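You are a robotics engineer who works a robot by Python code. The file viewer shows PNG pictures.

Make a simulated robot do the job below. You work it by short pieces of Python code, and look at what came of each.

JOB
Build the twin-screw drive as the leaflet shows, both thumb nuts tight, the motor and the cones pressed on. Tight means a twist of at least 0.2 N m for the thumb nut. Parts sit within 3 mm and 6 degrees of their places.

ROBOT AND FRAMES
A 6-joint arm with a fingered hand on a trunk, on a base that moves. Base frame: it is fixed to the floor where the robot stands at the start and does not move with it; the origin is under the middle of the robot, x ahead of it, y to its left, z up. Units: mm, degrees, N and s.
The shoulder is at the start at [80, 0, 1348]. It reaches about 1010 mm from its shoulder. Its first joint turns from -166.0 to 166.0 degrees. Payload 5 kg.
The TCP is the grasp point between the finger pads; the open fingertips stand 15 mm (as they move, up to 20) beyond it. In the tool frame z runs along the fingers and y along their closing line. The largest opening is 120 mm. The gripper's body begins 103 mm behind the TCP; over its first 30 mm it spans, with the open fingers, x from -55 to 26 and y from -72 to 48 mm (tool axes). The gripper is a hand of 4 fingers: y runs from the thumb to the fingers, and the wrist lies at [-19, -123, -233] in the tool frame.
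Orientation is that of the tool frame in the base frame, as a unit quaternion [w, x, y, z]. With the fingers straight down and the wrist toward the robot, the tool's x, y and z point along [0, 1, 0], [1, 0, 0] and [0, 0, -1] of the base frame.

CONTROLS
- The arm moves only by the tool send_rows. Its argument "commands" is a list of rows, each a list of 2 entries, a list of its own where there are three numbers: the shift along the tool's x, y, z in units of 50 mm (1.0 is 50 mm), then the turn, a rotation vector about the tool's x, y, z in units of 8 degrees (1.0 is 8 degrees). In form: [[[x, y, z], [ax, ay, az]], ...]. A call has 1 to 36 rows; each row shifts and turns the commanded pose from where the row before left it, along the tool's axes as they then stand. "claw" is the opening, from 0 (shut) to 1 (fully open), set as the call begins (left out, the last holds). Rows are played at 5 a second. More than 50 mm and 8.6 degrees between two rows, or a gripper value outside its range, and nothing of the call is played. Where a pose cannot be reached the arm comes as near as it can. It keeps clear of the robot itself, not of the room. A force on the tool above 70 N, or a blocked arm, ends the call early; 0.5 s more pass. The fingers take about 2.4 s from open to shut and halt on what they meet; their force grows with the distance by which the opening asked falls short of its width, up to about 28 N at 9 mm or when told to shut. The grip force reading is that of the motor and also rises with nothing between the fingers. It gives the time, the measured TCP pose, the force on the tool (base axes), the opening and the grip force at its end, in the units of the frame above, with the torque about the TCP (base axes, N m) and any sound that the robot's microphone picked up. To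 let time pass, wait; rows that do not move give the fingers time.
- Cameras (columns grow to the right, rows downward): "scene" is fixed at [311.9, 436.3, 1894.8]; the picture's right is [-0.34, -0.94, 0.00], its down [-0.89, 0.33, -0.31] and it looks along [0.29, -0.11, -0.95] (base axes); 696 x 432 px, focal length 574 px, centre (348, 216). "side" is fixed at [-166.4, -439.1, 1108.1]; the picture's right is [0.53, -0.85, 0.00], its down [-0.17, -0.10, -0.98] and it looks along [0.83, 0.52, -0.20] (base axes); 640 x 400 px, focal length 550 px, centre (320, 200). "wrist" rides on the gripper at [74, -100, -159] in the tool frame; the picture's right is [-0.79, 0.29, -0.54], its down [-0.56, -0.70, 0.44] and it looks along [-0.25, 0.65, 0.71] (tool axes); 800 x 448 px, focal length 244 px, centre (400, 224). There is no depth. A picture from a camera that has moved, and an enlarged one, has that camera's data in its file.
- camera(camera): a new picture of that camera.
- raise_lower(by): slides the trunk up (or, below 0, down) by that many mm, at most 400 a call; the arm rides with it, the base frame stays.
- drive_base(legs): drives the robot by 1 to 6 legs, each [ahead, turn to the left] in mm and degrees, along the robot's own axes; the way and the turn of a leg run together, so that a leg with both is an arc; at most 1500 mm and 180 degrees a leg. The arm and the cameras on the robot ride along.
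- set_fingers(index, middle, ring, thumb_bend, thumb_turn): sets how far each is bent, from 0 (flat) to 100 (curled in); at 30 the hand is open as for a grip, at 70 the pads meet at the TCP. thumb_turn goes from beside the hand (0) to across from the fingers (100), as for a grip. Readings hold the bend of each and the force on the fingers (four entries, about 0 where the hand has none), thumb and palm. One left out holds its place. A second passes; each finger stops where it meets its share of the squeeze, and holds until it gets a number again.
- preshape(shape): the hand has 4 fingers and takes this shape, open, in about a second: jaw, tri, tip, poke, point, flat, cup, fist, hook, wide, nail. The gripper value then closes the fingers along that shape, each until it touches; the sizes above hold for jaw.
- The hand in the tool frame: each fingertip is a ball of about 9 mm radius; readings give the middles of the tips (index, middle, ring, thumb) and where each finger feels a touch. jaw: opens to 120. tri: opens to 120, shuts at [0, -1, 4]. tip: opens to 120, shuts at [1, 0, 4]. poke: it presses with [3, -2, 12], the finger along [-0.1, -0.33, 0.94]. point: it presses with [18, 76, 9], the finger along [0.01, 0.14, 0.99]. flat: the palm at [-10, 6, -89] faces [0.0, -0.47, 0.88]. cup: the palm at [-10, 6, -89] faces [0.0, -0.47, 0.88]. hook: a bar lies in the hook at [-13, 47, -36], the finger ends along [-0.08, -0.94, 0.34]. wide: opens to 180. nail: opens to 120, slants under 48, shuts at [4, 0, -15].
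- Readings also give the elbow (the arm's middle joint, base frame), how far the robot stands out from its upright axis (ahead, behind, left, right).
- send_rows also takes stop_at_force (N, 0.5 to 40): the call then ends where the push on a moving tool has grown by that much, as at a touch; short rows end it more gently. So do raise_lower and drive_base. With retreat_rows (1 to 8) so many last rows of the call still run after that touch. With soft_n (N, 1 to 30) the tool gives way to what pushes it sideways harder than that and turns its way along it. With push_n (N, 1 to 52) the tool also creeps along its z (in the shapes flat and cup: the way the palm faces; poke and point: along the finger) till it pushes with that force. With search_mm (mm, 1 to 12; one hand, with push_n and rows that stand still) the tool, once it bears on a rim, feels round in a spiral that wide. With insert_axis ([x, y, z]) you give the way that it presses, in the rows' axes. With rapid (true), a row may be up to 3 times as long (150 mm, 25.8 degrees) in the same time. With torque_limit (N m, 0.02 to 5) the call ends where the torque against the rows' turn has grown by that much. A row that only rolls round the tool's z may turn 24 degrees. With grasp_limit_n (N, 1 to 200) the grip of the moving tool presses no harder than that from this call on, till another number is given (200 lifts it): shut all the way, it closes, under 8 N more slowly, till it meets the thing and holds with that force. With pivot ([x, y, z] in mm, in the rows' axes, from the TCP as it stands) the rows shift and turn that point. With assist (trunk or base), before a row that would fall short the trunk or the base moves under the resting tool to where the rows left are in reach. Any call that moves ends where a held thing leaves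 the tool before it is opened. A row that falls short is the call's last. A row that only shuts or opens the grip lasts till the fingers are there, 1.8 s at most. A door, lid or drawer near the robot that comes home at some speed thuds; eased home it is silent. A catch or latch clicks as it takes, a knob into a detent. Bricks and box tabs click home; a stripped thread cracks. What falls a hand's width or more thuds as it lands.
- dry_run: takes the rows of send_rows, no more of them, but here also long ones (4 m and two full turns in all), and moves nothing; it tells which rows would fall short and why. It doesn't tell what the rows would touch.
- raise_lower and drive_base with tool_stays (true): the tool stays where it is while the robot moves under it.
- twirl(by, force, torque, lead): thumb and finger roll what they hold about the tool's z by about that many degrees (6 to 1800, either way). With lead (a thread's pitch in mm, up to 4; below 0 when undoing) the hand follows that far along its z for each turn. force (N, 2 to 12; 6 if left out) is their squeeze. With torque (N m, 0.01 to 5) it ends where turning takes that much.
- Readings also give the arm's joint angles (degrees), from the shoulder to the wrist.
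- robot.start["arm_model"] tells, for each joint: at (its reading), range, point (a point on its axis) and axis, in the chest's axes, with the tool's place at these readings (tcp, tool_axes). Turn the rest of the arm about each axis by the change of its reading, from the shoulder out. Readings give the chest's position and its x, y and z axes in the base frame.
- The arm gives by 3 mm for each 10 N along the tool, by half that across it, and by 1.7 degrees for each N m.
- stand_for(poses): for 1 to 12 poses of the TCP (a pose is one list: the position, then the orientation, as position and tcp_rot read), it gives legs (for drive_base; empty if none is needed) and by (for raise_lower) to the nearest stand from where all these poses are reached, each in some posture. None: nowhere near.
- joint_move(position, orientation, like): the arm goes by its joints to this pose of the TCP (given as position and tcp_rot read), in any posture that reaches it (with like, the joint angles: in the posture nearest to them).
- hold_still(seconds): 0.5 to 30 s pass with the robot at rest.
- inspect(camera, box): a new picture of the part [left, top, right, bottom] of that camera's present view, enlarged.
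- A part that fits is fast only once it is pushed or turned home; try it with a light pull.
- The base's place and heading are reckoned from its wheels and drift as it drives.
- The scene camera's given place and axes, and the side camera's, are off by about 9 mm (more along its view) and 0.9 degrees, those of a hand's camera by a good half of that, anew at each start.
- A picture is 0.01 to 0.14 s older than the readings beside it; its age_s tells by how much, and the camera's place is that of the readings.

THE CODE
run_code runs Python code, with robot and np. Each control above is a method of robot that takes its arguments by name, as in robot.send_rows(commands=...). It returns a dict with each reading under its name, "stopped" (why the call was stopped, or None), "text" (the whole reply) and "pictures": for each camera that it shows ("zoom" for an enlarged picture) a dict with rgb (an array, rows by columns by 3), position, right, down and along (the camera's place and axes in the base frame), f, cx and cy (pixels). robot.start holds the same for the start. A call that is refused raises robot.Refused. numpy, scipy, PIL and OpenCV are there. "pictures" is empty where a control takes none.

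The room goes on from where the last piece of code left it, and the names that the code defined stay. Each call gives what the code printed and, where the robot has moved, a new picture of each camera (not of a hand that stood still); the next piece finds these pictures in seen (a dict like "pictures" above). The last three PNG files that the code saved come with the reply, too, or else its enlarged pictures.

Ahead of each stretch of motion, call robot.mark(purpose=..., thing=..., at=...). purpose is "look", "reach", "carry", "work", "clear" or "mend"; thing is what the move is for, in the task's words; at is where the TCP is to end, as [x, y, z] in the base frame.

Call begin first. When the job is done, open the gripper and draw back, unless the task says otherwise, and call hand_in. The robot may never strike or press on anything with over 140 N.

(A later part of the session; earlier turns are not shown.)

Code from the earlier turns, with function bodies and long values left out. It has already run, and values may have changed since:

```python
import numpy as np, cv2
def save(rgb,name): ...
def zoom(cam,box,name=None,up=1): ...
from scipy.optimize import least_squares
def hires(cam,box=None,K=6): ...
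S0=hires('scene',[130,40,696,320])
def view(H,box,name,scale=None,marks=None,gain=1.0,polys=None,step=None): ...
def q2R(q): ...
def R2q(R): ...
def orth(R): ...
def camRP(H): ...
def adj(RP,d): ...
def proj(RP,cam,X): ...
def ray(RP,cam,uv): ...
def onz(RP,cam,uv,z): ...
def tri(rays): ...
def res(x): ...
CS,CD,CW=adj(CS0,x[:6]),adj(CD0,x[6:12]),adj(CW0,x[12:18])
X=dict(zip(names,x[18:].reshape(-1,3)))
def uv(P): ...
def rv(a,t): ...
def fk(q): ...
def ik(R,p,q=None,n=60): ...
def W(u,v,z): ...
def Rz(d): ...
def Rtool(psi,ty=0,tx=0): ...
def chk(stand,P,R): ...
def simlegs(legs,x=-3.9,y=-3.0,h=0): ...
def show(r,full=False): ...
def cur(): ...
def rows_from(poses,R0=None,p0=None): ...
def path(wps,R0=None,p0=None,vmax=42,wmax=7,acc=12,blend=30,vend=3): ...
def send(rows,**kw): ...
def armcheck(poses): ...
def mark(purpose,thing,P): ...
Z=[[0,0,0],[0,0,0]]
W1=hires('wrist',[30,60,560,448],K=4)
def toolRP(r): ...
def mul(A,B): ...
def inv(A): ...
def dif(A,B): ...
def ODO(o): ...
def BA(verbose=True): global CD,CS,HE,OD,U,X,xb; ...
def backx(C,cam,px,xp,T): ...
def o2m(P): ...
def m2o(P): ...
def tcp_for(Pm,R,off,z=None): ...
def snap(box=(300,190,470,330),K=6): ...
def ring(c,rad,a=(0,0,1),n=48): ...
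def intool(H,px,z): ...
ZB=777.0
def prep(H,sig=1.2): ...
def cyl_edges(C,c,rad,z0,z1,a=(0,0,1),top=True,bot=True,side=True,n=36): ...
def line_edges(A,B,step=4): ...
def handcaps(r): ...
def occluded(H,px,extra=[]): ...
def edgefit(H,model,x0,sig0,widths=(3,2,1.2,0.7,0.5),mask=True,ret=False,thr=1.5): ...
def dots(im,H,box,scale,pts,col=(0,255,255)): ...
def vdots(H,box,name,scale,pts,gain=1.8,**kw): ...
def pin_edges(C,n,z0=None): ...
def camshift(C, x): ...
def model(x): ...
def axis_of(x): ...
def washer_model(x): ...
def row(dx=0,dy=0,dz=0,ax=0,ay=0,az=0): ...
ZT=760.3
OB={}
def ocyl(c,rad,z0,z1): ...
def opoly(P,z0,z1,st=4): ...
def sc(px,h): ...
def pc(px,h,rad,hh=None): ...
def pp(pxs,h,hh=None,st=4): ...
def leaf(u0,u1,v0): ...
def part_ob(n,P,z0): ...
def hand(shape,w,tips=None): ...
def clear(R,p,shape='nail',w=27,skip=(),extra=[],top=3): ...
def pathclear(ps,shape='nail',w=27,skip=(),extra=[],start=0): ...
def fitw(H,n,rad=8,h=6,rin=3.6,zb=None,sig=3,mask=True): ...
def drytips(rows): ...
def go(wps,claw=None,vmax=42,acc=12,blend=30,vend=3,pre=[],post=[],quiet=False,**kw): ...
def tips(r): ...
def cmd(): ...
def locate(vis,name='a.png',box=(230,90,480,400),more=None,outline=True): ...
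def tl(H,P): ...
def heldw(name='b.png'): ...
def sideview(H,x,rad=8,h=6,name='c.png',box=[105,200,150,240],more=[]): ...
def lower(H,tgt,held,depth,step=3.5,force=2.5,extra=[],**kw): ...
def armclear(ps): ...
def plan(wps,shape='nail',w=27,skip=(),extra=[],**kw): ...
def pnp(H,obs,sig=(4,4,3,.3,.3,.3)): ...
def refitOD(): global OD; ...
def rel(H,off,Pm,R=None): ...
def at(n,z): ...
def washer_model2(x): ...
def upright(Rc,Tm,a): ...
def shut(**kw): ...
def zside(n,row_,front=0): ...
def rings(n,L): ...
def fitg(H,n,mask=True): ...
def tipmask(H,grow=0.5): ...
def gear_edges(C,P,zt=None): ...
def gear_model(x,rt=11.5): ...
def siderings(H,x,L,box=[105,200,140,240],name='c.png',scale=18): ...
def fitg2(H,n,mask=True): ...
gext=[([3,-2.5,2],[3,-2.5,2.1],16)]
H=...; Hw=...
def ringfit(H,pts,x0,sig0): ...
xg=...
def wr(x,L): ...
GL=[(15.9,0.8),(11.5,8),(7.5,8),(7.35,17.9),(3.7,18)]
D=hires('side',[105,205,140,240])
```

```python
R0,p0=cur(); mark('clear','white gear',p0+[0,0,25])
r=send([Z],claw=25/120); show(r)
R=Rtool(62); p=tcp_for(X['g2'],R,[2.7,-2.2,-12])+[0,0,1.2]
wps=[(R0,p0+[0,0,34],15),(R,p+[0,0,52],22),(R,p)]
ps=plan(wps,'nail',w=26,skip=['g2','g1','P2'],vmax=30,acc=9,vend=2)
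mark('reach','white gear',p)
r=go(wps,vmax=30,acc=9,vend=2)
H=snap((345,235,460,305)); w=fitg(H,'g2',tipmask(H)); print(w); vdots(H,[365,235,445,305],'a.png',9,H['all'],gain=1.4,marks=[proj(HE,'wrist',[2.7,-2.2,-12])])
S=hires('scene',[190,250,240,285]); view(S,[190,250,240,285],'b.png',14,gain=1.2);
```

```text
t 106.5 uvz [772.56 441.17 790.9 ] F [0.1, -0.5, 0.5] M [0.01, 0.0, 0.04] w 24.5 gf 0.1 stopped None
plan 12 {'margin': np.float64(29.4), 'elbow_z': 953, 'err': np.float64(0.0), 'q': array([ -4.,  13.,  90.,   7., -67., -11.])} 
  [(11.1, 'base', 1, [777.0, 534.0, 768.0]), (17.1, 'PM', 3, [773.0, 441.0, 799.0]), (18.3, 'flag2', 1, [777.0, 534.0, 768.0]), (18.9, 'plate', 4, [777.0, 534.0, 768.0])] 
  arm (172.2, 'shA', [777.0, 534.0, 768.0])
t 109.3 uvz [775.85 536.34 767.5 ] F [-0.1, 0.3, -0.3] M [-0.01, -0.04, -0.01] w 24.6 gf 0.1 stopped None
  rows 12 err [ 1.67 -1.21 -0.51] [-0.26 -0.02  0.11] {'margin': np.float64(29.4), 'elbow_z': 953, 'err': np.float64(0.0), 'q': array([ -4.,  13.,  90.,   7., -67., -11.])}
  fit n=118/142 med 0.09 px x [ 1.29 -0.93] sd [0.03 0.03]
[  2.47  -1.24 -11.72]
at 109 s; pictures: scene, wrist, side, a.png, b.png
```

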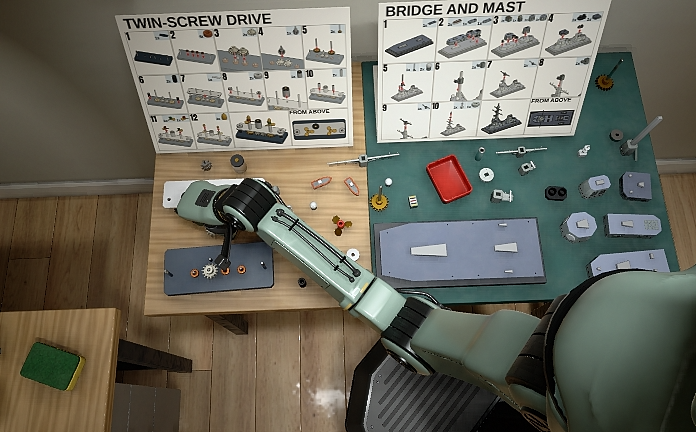

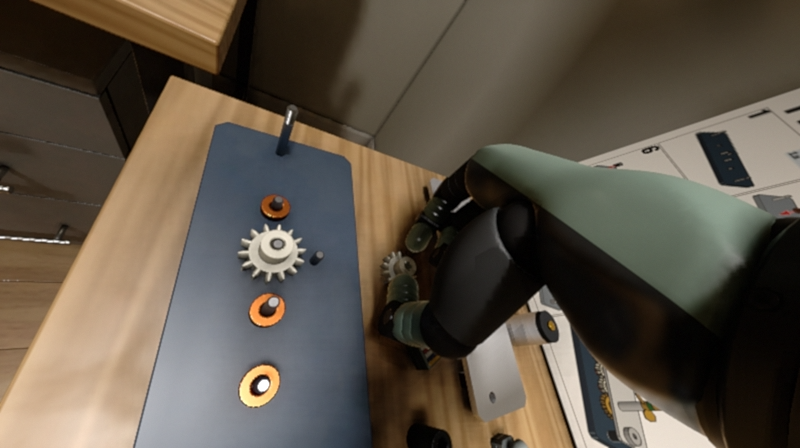

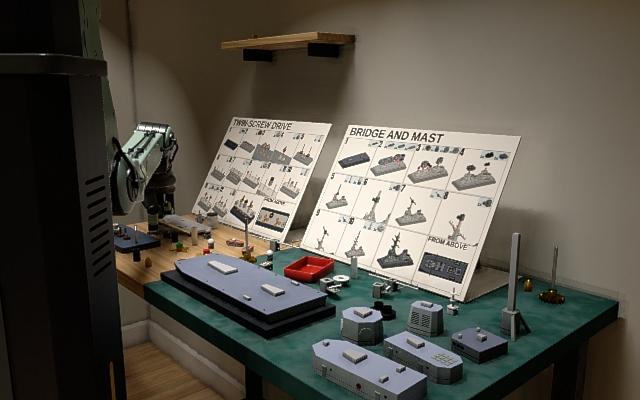

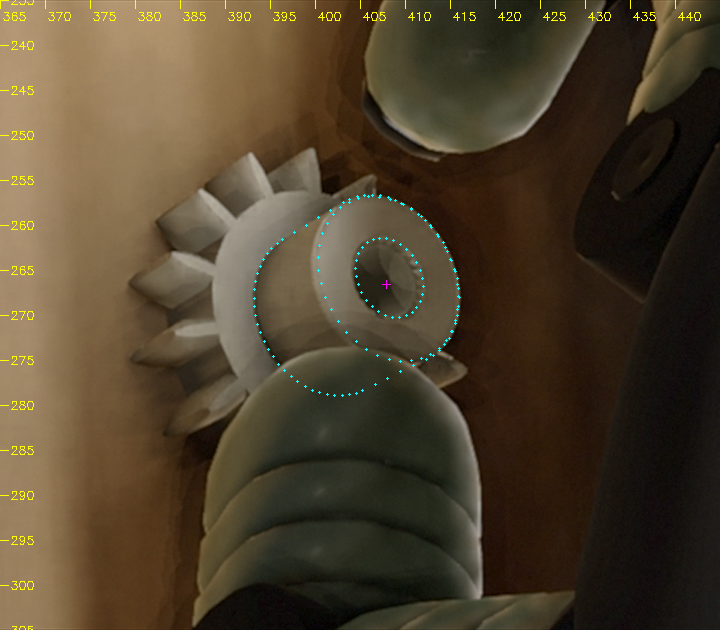

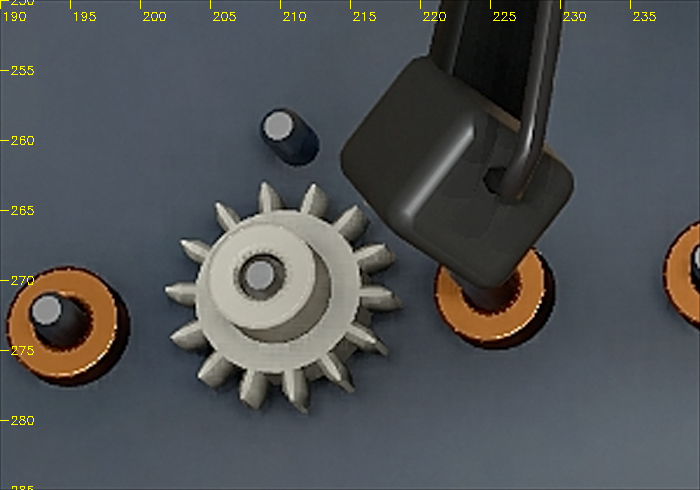

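```python
def phase(C,cam,pxs,ctr,z,N):
    a=np.array([np.arctan2(*((onz(C,cam,p,z)-ctr)[[1,0]])) for p in pxs]); rr=[np.linalg.norm((onz(C,cam,p,z)-ctr)[:2]) for p in pxs]
    m=np.exp(1j*N*a); print('  teeth',np.degrees(np.angle(m)/N).round(1),'r',np.round(rr,1)); return np.degrees(np.angle(m.sum()))/N
def bearing(A,B): return np.degrees(np.arctan2(B[1]-A[1],B[0]-A[0]))
def mesh_turn(N1,ph1,c1,N2,ph2,c2):
    """turn (deg, CCW from above) that gear 2 needs"""
    e=N1*(ph1-bearing(c1,c2))+N2*(ph2-bearing(c2,c1))-180; return -((e+180)%360-180)/N2
ph1=phase(CS,'scene',[(201.8,270.8),(202.9,267.2),(205.4,264.4),(208.9,262.9),(202.2,274.1)],X['P2'],ZB+13.2,14)
T=mul(OD,H['T']); ph2=phase(H['C'],'wrist',[(379.3,266.5),(382.3,259.2),(379.6,275),(383.2,283.3)],T[1]+T[0]@w,X['g2'][2]-17.2,14)
best=min([(abs(ps_-15),ps_) for ps_ in np.arange(0,32,0.5) if abs(mesh_turn(14,ph1,X['P2'],14,ph2+ps_-62,X['P3']))<0.3])[1]; print('psi',best)
r=shut(grasp_limit_n=7); del OB['g2']
R0,p0=cur(); R=Rtool(best); p=tcp_for(X['P3'],R,[2.2,-3,0],X['P3'][2]+7+8+1)
wps=[(R0,p0+[0,0,62],25),(R,p+[0,0,16],16),(R,p)]
ps=plan(wps,'nail',w=12,skip=['P3'],extra=gext,vmax=30,acc=7,vend=2)
mark('carry','white gear',p-[0,0,24])
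r=go(wps,vmax=30,acc=7,vend=2); tips(r)
if not r['stopped']:
    H=locate(['postL','P1','PM'],more=lambda C:gear_edges(C,X['P2'],ZB+24),name=None); print('pin in tool',tl(H,X['P3']))
    Hw=snap((350,240,440,310)); x0=[2,-3.1,6.9,0,0]
    view(Hw,[370,245,430,295],'b.png',16,gain=1.4,polys=wr(x0,GL)); D=siderings(H,x0,[(15.9,0.7),(7.4,18)],box=[108,208,132,232],scale=30)
```

```text
teeth [-5.6 -7.7 -8.7 -9.9 -6.2] r [15.2 15.3 15.5 15.7 15.5]
  teeth [-5.2 -5.4 -6.4 -7.6] r [16.2 16.1 16.3 16.4]
psi 7.5
t 111.2 uvz [776.8  536.67 767.  ] F [0.0, 1.0, 1.4] M [0.03, 0.0, 0.02] w 7.2 gf 3.1 stopped None
  tips [4.5, 10.9, -13.9] [3.1, -16.6, -16.3] touch [[1.9, 3.9, -7.8], -, -, [0.5, -10.4, -9.4]] ff [4.1, 0.0, 0.0, 0.1, 3.9, 0.1]
plan 15 {'margin': np.float64(19.5), 'elbow_z': 954, 'err': np.float64(0.0), 'q': array([-26.,  10., 103., -33., -95.,  58.])} 
  [(6.6, 'g1', 19, [743.0, 442.0, 815.0]), (12.1, 'P2', 19, [743.0, 442.0, 815.0]), (14.2, 'wB', 19, [743.0, 442.0, 815.0]), (19.3, 'base', 1, [777.0, 537.0, 774.0])] 
  arm (171.6, 'shA', [777.0, 537.0, 774.0])
t 114.6 uvz [742.99 442.78 814.6 ] F [0.6, -0.2, -0.7] M [-0.01, -0.05, 0.0] w 5.8 gf 3.3 stopped None
  rows 15 err [ 0.84 -0.37 -0.66] [ 0.06 -0.25  0.23] {'margin': np.float64(19.5), 'elbow_z': 954, 'err': np.float64(0.0), 'q': array([-26.,  10., 103., -33., -95.,  58.])}
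  tips [4.5, 10.9, -13.9] [2.7, -16.9, -16.4] touch [[1.6, 4.5, -7.4], -, -, [1.4, -11.0, -7.3]] ff [3.0, 0.0, 0.1, 0.0, 3.2, 0.0]
  fit n=270/310 med 0.11 px x [-0.16  0.26 -0.24 -0.58 -0.09  0.4 ] sd [0.04 0.03 0.07 0.05 0.06 0.03]
  true-cmd [-0.01  0.18  1.06 -0.37 -0.41 -0.62]
pin in tool [ 2.62 -3.96 14.72]
at 115 s; pictures: scene, wrist, side, b.png, c.png
```

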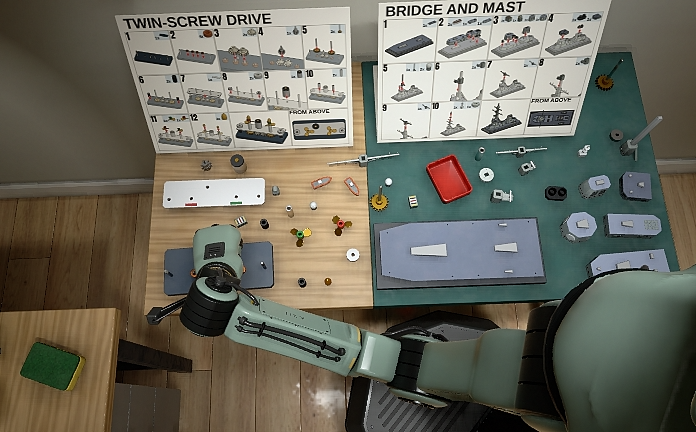

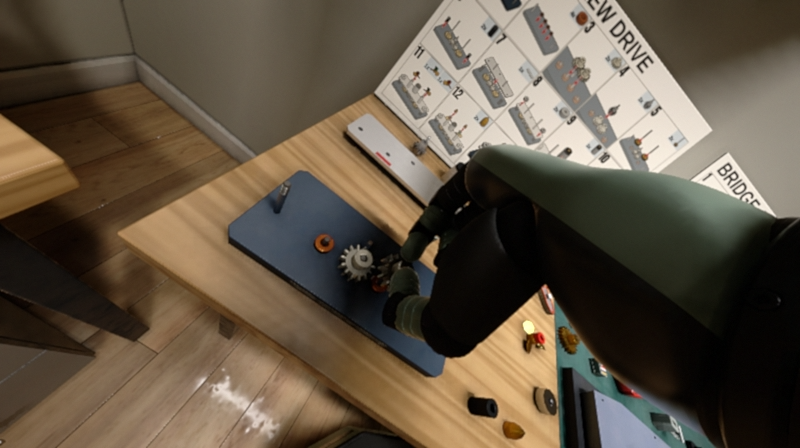

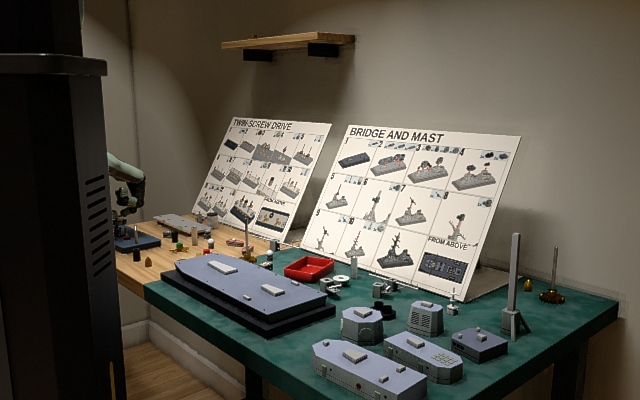

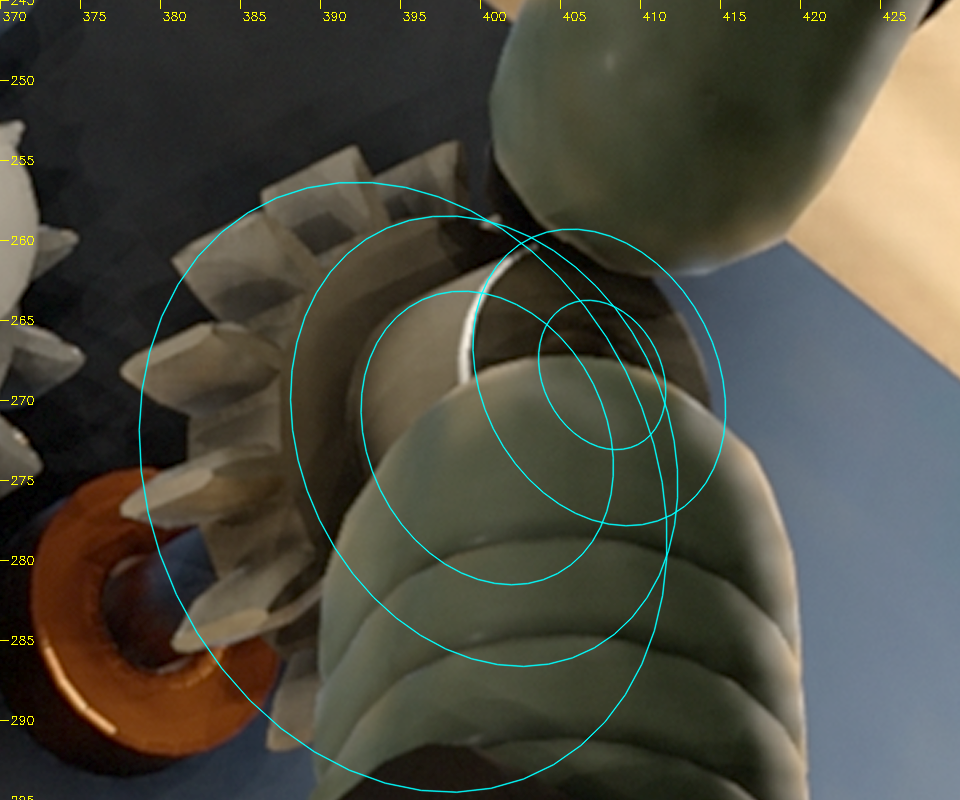

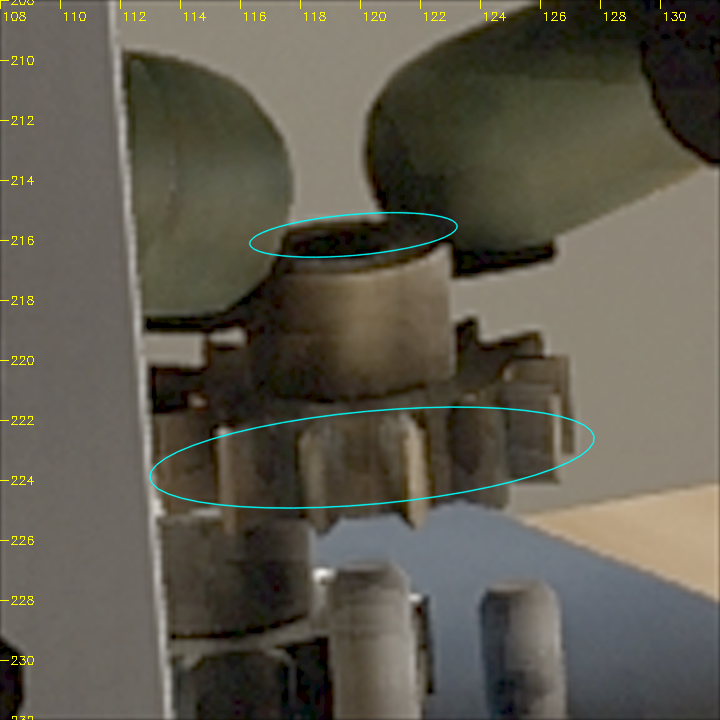

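```python
tb=[(377.6,268.25),(380.7,261.4),(377.5,277),(380.75,285.4),(386.75,291.75)]
xg=ringfit(H,[('wrist',7.35,17.9,[(401.9,261.4),(399.9,263.75),(398.9,267.8),(412.8,265),(414.4,270.3)],.2),('wrist',7.5,8,[(391.7,271.25),(392.6,266.9)],.25),('wrist',11.5,8,[(387.4,270),(388.75,264.1),(392.2,260.3),(388.1,276.25)],.2),
 ('wrist',15.9,0.7,tb,.25),('side',15.9,0.3,[(115.7,225.8),(118.8,225.8),(121.9,225.6),(124.8,224.9),(126.6,224.1)],.15),('side',7.35,17.9,[(119.7,217.2),(122.9,216.1)],.15),('side',7.5,11,[(123.1,219)],.1)],[3,-2,7,0,0],np.array([3,3,1,8,8]))
c=H['Tm'][1]+H['Tm'][0]@xg[:3]; ph2=phase(H['C2'],'wrist',tb,c,c[2]+0.7,14); print('mesh turn',mesh_turn(14,ph1,X['P2'],14,ph2,X['P3']))
view(Hw,[370,245,430,295],'b.png',12,gain=1.4,polys=wr(xg,GL));
```

```text
x [ 3.1  -3.53  7.6  -3.72 -1.7 ] sd [0.2  0.3  0.14 0.68 1.13] res [ 0.5  0.4  0.5  2.3  1.1 -0.8 -0.1 -1.  -0.2 -0.5 -0.2  0.9  0.4  1.3  1.   0.3  0.7 -0.   0.5  0.2 -0.   0.3  0.2 -0.6]
  teeth [-10.9 -10.6 -10.5 -11.5 -12.8] r [15.7 15.7 15.9 16.2 16.3]
mesh turn 2.2173779508415072
at 115 s; pictures: b.png
```

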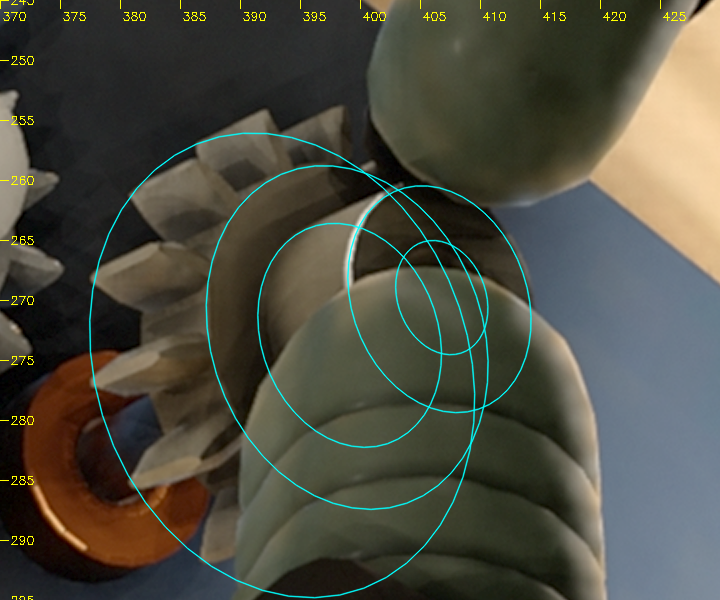

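```python
r=lower(H,X['P3'],[2.8,-3.7,7.6],16.5,step=3,force=3)
D=hires('side',[105,205,140,240]); view(D,[108,212,135,240],'b.png',22,gain=2.0);
```

```text
lateral [-0.23 -0.21  0.  ] gap 7.1 rows 9
t 117.2 uvz [741.3  442.05 793.2 ] F [1.0, -0.2, -0.2] M [-0.01, 0.0, 0.02] w 5.9 gf 5.8 stopped stopped in row 9: the force on the tool changed by as much as was asked; the commanded pose now lies on the row's line, as far along as the tool got
  tips [4.5, 10.9, -13.9] [2.7, -16.9, -16.4] touch [[2.5, 4.7, -6.5], -, -, [3.0, -10.4, -6.5]] ff [5.7, 0.0, 0.2, 0.0, 4.7, 0.0]
  went 21.4 of 23.6
at 117 s; pictures: scene, wrist, side, b.png
```

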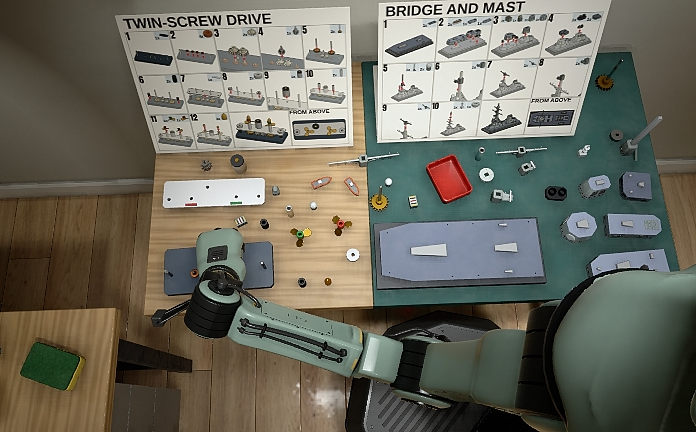

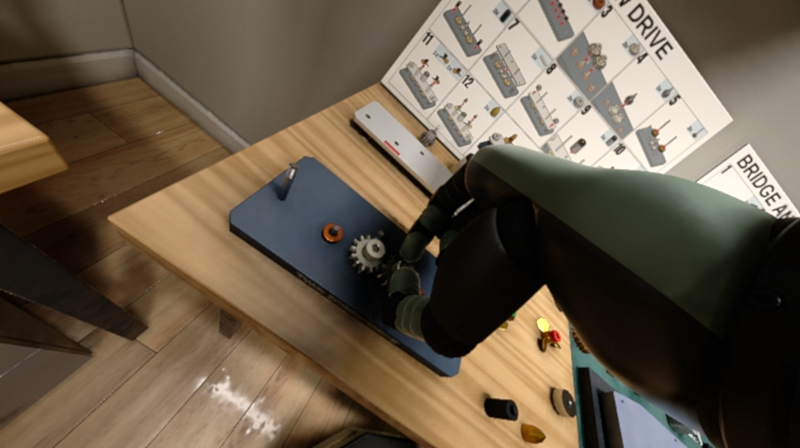

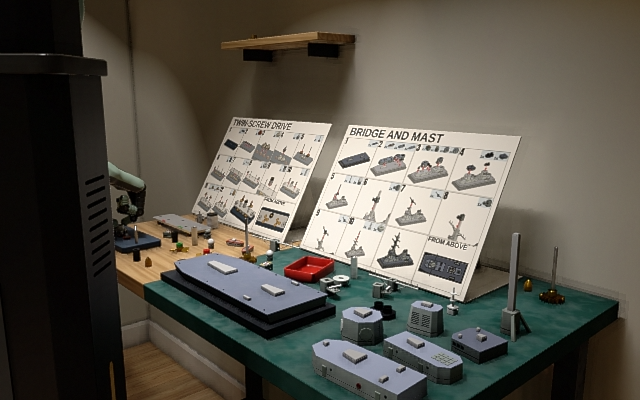

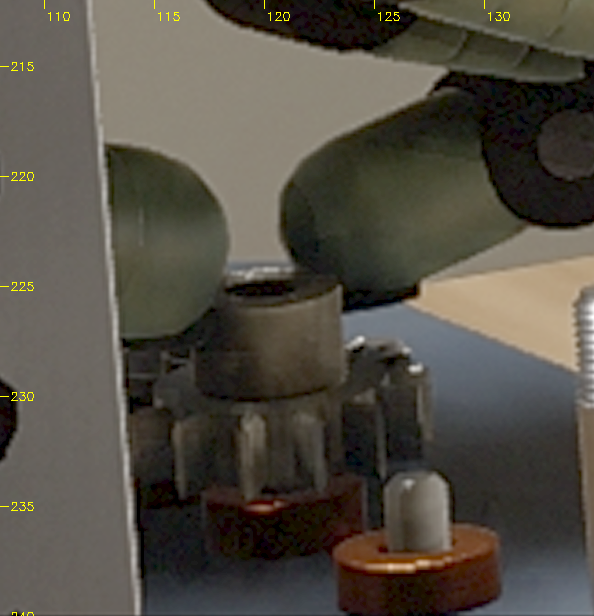

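```python
OB['g2']=part_ob('g1',X['P3'],ZB+6)
for psi in (-15,0,15,30,45,55,65,75,90):
    R=Rtool(psi); p=tcp_for(at('pinion',ZT+25),R,[2.7,-2.5,-12]); print(psi,clear(R,p,'nail',22,skip=['pinion'],top=4),armcheck([(R,p)])['margin'])
for psi in (70,80,85,90,95,100):
    R=Rtool(psi); p=tcp_for(at('PM',ZB+24.5),R,[2.5,-3,-11]); print(psi,clear(R,p,'nail',20,skip=['PM'],top=4),armcheck([(R,p)]))
view(W1,[270,115,310,160],'a.png',18,gain=1.8); view(S0,[196,156,218,176],'b.png',36,gain=1.8);
```

```text
-15 [(3.5, 'leafL', 4), (5.8, 'plate', 0), (13.6, 'motor', 9), (101.4, 'flag2', 1)] 37.1
0 [(2.7, 'leafL', 4), (5.5, 'plate', 0), (16.7, 'motor', 9), (93.6, 'flag2', 1)] 43.1
15 [(4.2, 'leafL', 4), (5.7, 'plate', 0), (17.6, 'motor', 10), (88.6, 'flag2', 1)] 49.0
30 [(3.2, 'leafL', 11), (6.8, 'plate', 0), (21.3, 'motor', 9), (87.4, 'flag2', 1)] 53.6
45 [(1.5, 'leafL', 11), (8.1, 'plate', 1), (22.4, 'motor', 1), (89.3, 'flag2', 1)] 55.7
55 [(1.9, 'leafL', 11), (10.2, 'plate', 1), (15.3, 'motor', 1), (92.1, 'flag2', 1)] 55.5
65 [(3.5, 'leafL', 11), (9.0, 'motor', 1), (13.7, 'plate', 1), (96.0, 'flag2', 1)] 54.2
75 [(4.1, 'motor', 1), (6.7, 'leafL', 11), (18.6, 'plate', 1), (96.9, 'light', 1)] 52.0
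90 [(1.6, 'motor', 1), (12.9, 'leafL', 11), (25.1, 'plate', 3), (100.7, 'light', 1)] 47.8
70 [(-0.7, 'g2', 0), (4.0, 'P3', 0), (5.5, 'g1', 0), (11.0, 'P2', 0)] {'margin': np.float64(42.6), 'elbow_z': 953, 'err': np.float64(0.0), 'q': array([ -9.,   9.,  99.,   9., -72., -14.])}
80 [(2.1, 'g2', 0), (7.3, 'P3', 0), (7.7, 'g1', 0), (13.7, 'P2', 0)] {'margin': np.float64(40.5), 'elbow_z': 955, 'err': np.float64(0.0), 'q': array([ -7.,  10.,  98.,  16., -74., -26.])}
85 [(3.8, 'g2', 0), (8.5, 'g1', 0), (9.2, 'P3', 0), (14.9, 'P2', 0)] {'margin': np.float64(39.1), 'elbow_z': 957, 'err': np.float64(0.0), 'q': array([ -6.,  11.,  96.,  19., -76., -31.])}
90 [(5.6, 'g2', 0), (9.3, 'g1', 0), (11.1, 'P3', 0), (16.2, 'P2', 0)] {'margin': np.float64(37.5), 'elbow_z': 960, 'err': np.float64(0.0), 'q': array([ -5.,  12.,  95.,  22., -78., -37.])}
95 [(7.5, 'g2', 0), (10.1, 'g1', 3), (12.9, 'P3', 0), (16.1, 'P1', 3)] {'margin': np.float64(35.6), 'elbow_z': 962, 'err': np.float64(0.0), 'q': array([ -4.,  14.,  93.,  25., -79., -42.])}
100 [(8.6, 'g2', 0), (9.0, 'g1', 3), (14.7, 'P3', 0), (14.8, 'P1', 3)] {'margin': np.float64(33.7), 'elbow_z': 965, 'err': np.float64(0.0), 'q': array([ -3.,  15.,  92.,  28., -81., -48.])}
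at 117 s; pictures: a.png, b.png
```

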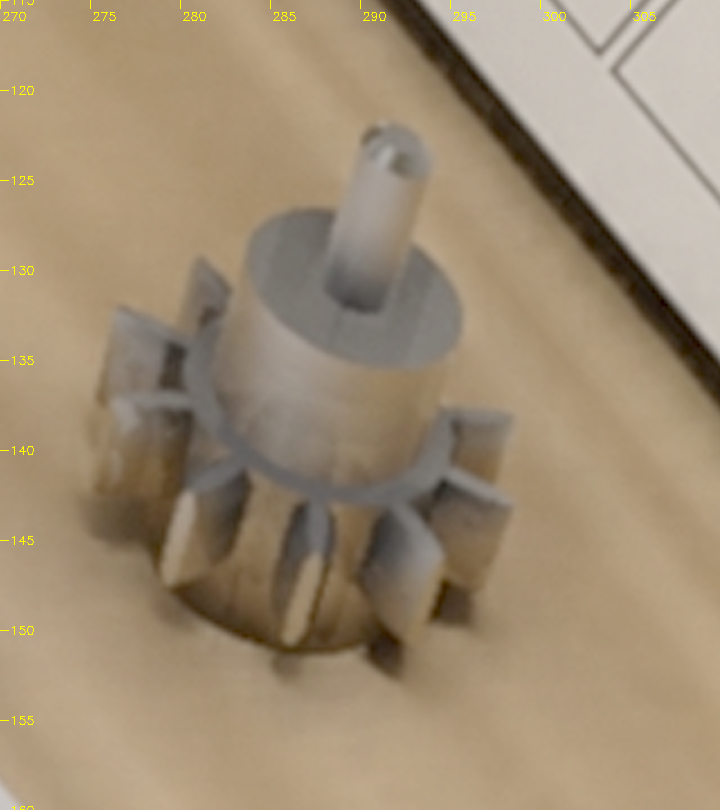

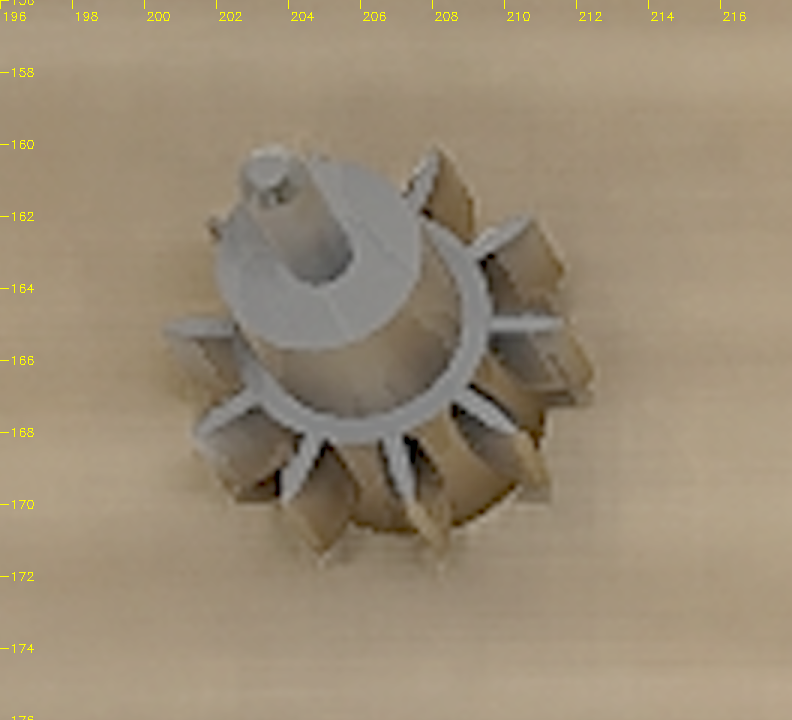

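```python
print(uv(tri([ray(CS,'scene',(156,153.5)),ray(CD,'side',(191.3,212.4))])),uv(tri([ray(CS,'scene',(114.5,15.5)),ray(CD,'side',(233,117))])))
for psi in (95,100,105,110,115,120,125):
    R=Rtool(psi); p=tcp_for(at('pinion',ZT+25),R,[2.7,-2.5,-12]); print(psi,clear(R,p,'nail',22,skip=['pinion'],top=4),armcheck([(R,p)]))
php=phase(CS,'scene',[(196+a/36,156+b/36) for a,b in [(165,330),(195,435),(285,500),(412,503),(517,430),(562,322),(528,217),(437,150)]],X['pinion'],ZT+14.3,10)
H=locate(['postL','P1'],more=lambda C:gear_edges(C,X['P2'],ZB+24),name=None)
def teeth(C,cam,ctr,z,rt,ph,N): return [proj(C,cam,np.array([[ctr[0]+q*np.cos(np.radians(ph+360*k/N)),ctr[1]+q*np.sin(np.radians(ph+360*k/N)),z] for q in (rt-4,rt)])) for k in range(N)]
view(H,[340,225,400,285],'a.png',14,gain=1.6,polys=teeth(H['C2'],'wrist',X['P2'],ZB+13.8,16,ph1,14));
```

```text
[908.09 700.6  766.4 ] [ 907.45  848.96 1027.32]
95 [(2.3, 'motor', 1), (15.6, 'leafL', 11), (23.3, 'plate', 3), (102.7, 'light', 1)] {'margin': np.float64(43.6), 'elbow_z': 1066, 'err': np.float64(0.0), 'q': array([ 10.,  41.,  46.,  33., -68., -65.])}
100 [(3.7, 'motor', 1), (16.0, 'leafL', 9), (21.4, 'plate', 3), (105.0, 'light', 1)] {'margin': np.float64(38.5), 'elbow_z': 1080, 'err': np.float64(0.0), 'q': array([ 10.,  44.,  40.,  35., -69., -71.])}
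105 [(5.9, 'motor', 1), (16.2, 'leafL', 9), (19.4, 'plate', 4), (107.5, 'light', 1)] {'margin': np.float64(32.1), 'elbow_z': 1098, 'err': np.float64(0.0), 'q': array([ 10.,  47.,  34.,  37., -70., -78.])}
110 [(8.5, 'motor', 1), (16.7, 'leafL', 9), (17.1, 'plate', 4), (110.4, 'light', 1)] {'margin': np.float64(22.5), 'elbow_z': 1126, 'err': np.float64(0.0), 'q': array([ 11.,  52.,  25.,  38., -69., -85.])}
115 [(11.4, 'motor', 1), (15.0, 'plate', 4), (17.3, 'leafL', 9), (113.4, 'light', 1)] {'margin': np.float64(6.4), 'elbow_z': 1137, 'err': np.float64(6.1), 'q': array([ 11.,  59.,   8.,  40., -65., -95.])}
120 [(13.1, 'plate', 4), (14.6, 'motor', 1), (16.6, 'leafL', 1), (116.7, 'light', 1)] {'margin': np.float64(24.9), 'elbow_z': 1181, 'err': np.float64(13.3), 'q': array([ 11.,  51.,  27.,  37., -76., -91.])}
125 [(11.5, 'plate', 4), (13.6, 'leafL', 16), (18.1, 'motor', 1), (120.0, 'light', 1)] {'margin': np.float64(-8.8), 'elbow_z': 1164, 'err': np.float64(20.4), 'q': array([  10.,   67.,   -7.,   40.,  -63., -107.])}
  teeth [-0.5 -1.2 -2.3 -1.1 -0.1 -0.1  0.1 -0.2] r [11.6 11.5 11.5 11.7 11.5 11.5 11.4 11.7]
  fit n=237/280 med 0.10 px x [ 0.66  0.29  0.47 -0.52 -0.14  0.42] sd [0.03 0.02 0.05 0.04 0.04 0.02]
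  true-cmd [-0.17  0.38  0.73 -0.44 -0.35 -0.67]
at 117 s; pictures: scene, wrist, side, a.png
```

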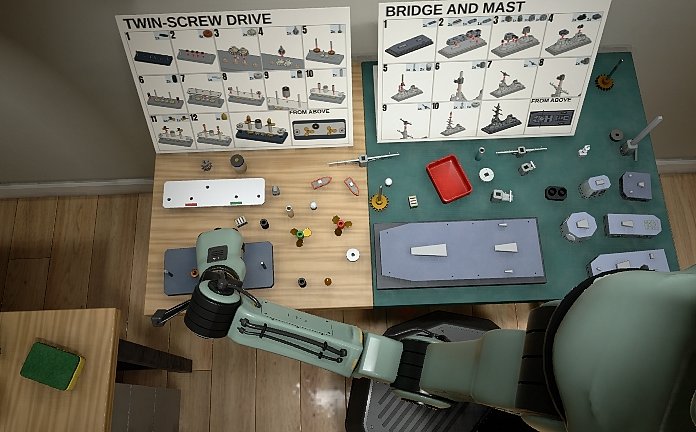

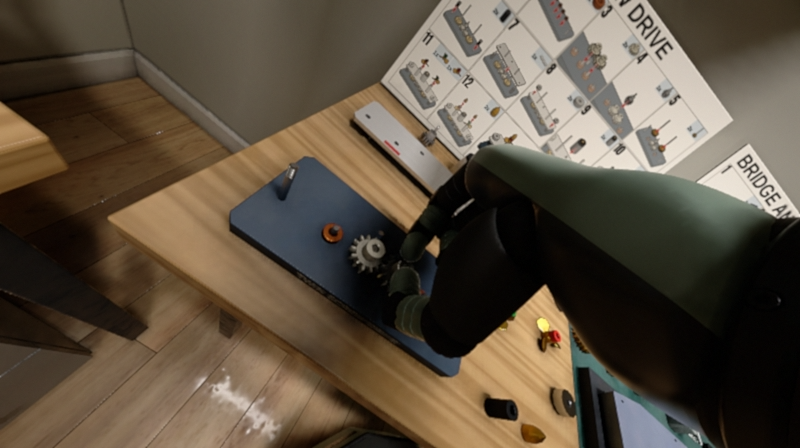

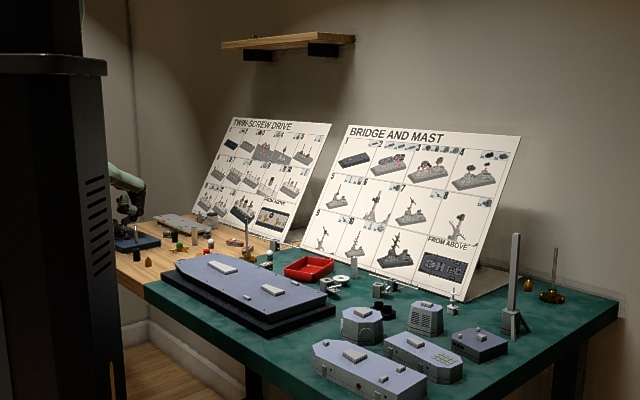

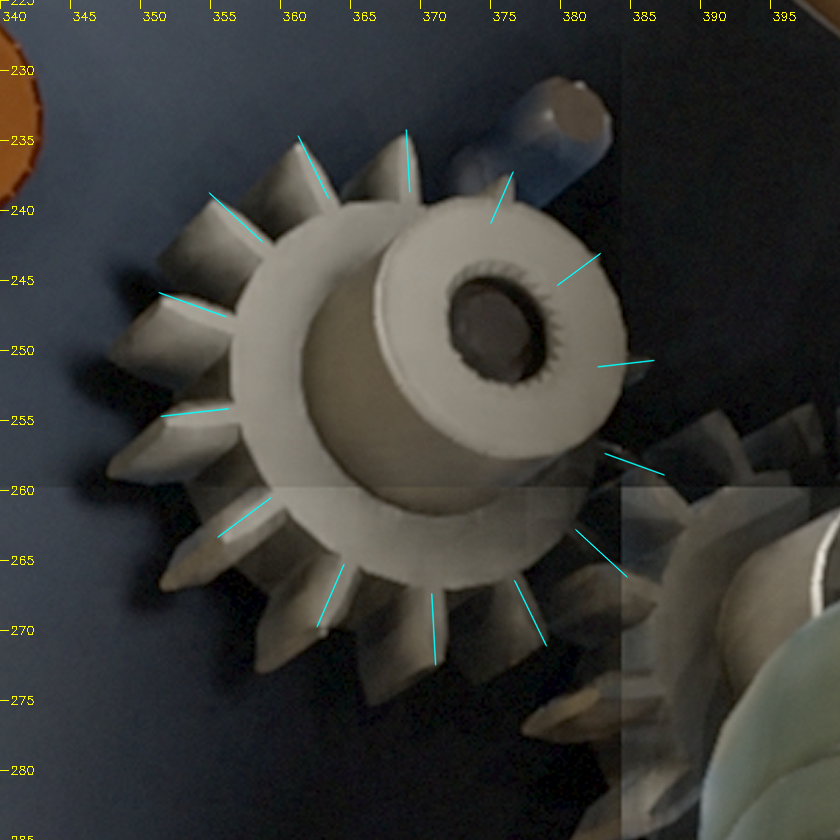

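```python
print([(ps_,round(mesh_turn(14,ph1,X['P2'],10,php+ps_-108,X['PM']),1)) for ps_ in range(84,112,4)])
R0,p0=cur(); mark('clear','white gear',p0+[0,0,25])
r=send([Z],claw=21/120); show(r)
R=Rtool(108); p=tcp_for(at('pinion',ZT+25),R,[2.7,-2.5,-12])+[0,0,1.2+27]
wps=[(R0,p0+[0,0,36],14),(Rtool(100),p+W(0,-14,26),22),(R,p)]
ps=plan(wps,'nail',w=22,skip=['g2','P3'],vmax=42,acc=11,vend=2)
mark('reach','pinion',p-[0,0,27])
r=go(wps,vmax=42,acc=11,vend=2)
H=snap((150,150,520,448),K=4)
view(H,[150,150,520,448],'a.png',3.4,gain=1.5,marks=[proj(H['C'],'wrist',X[n]) for n in ('H1','H2','H3','H4','HM','pinion','motor')]);
```

```text
[(84, np.float64(17.6)), (88, np.float64(13.6)), (92, np.float64(9.6)), (96, np.float64(5.6)), (100, np.float64(1.6)), (104, np.float64(-2.4)), (108, np.float64(-6.4))]
t 118.5 uvz [742.68 442.46 793.9 ] F [-0.3, -0.2, 0.3] M [0.02, -0.01, 0.04] w 22.3 gf 0.1 stopped None
plan 20 {'margin': np.float64(19.7), 'elbow_z': 953, 'err': np.float64(0.0), 'q': array([ 10.,  47.,  39.,  36., -75., -77.])} 
  [(17.1, 'pinion', 0, [797.0, 669.0, 802.0]), (19.3, 'motor', 1, [797.0, 669.0, 802.0]), (21.7, 'g1', 3, [742.0, 442.0, 804.0]), (27.2, 'P2', 3, [742.0, 442.0, 804.0])] 
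  arm (62.6, 'leafL', [797.0, 669.0, 802.0])
t 123.0 uvz [797.84 668.09 801.1 ] F [0.7, -0.2, -0.1] M [0.01, -0.04, 0.04] w 22.3 gf 0.0 stopped None
  rows 20 err [-1.15  0.89 -0.4 ] [0.11 0.23 0.08] {'margin': np.float64(19.7), 'elbow_z': 953, 'err': np.float64(0.0), 'q': array([ 10.,  47.,  39.,  36., -75., -77.])}
at 123 s; pictures: scene, wrist, side, a.png
```

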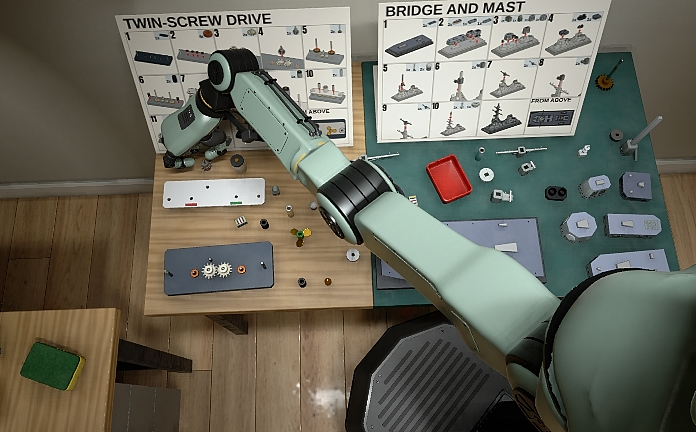

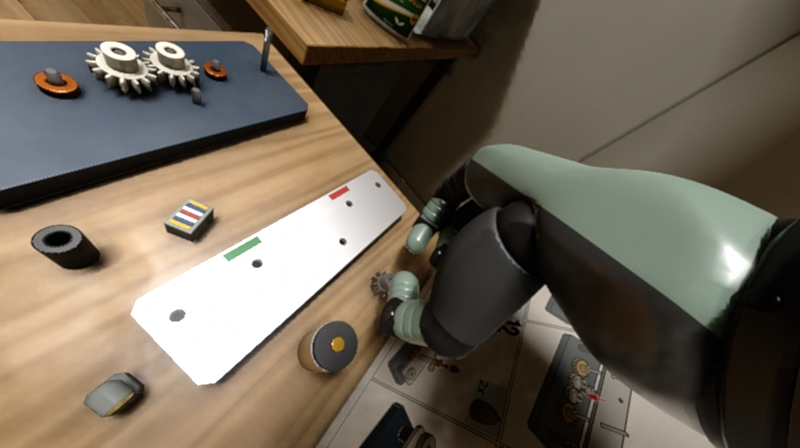

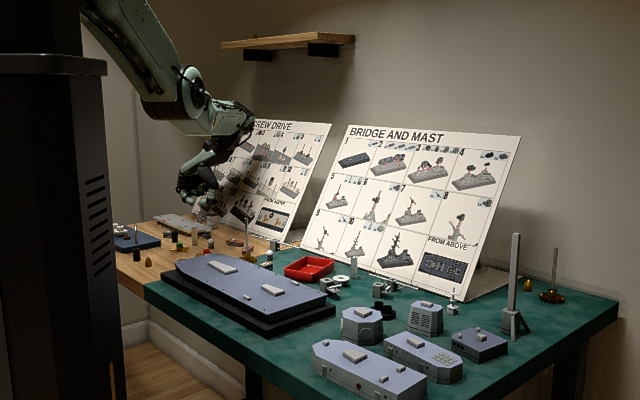

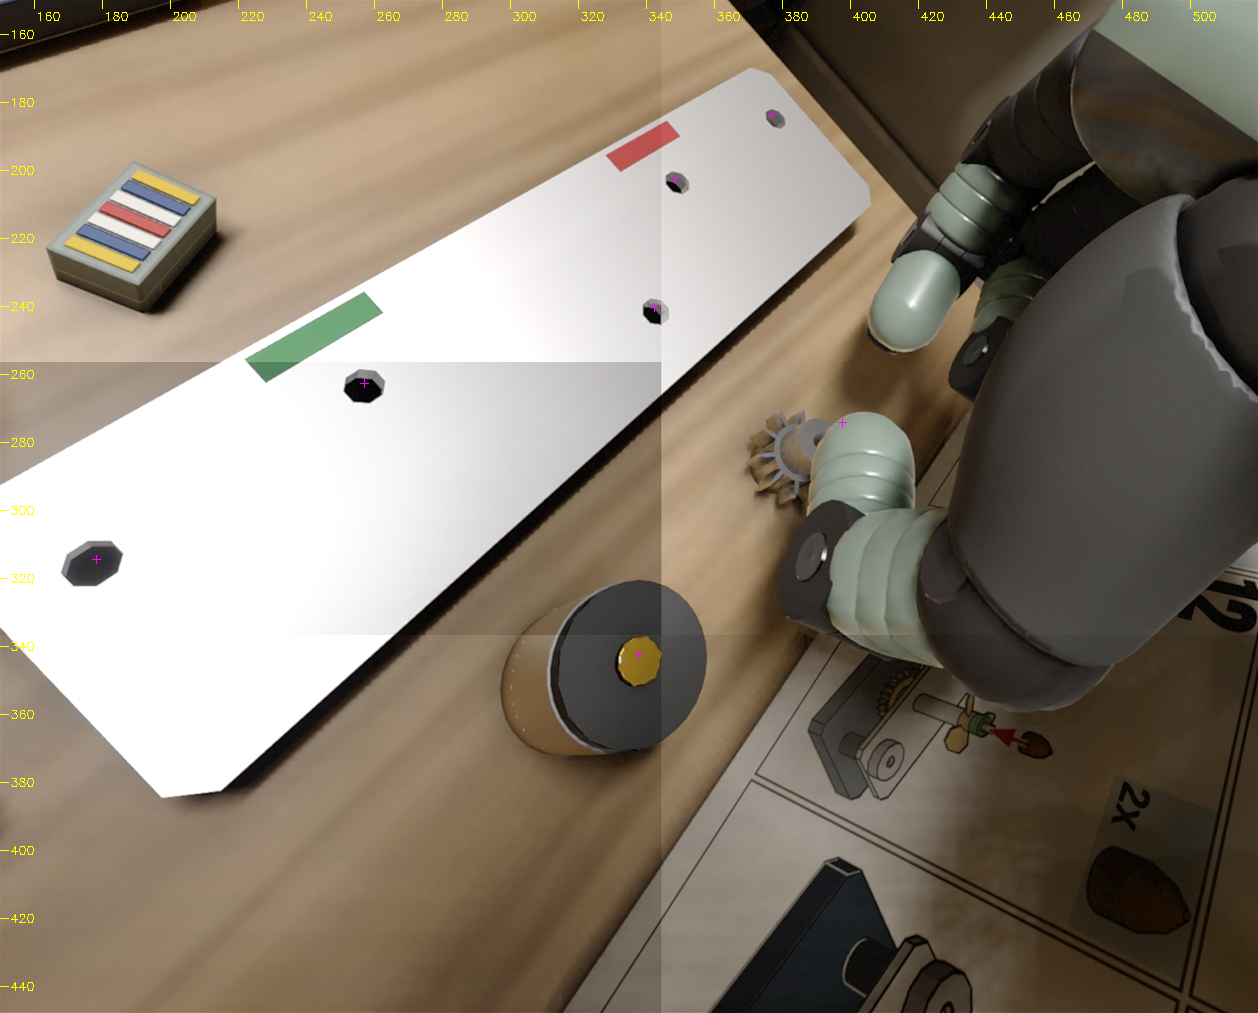

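```python
pnp(H,dict(H1=(378.1,184.85),H2=(349.1,203.7),HM=(342.9,241.6),H3=(257.2,263.5),H4=(177.06,315.7),motor=(338.1,344.3))); H['cmd']=cmd()
print('pinion',tl(H,X['pinion']),'motor',tl(H,X['motor']),r['fingertips'])
S=hires('scene',[160,120,260,290]); view(S,[175,125,255,180],'a.png',13,gain=1.6)
view(S,[190,252,245,285],'b.png',16,gain=1.2,polys=teeth(CS,'scene',X['P2'],ZB+13.8,16,ph1,14))
D=hires('side',[170,180,235,235]); view(D,[170,180,235,235],'c.png',14,gain=1.6);
```

```text
pnp [-0.69  1.27 -0.72  0.15  0.01  0.35] [-0.1 -0.1  0.  -0.  -0.1 -0.  -0.1  0.1  0.1 -0.1  0.1  0.1]
pinion [ 0.82 -4.17  3.43] motor [ 25.54 -69.31  -2.08] [[3.7, 19.7, -15.6], [-11.8, -5.1, -55.8], [-32.5, -8.2, -65.7], [3.4, -21.2, -16.2]]
at 123 s; pictures: scene, wrist, side, a.png, b.png, c.png
```

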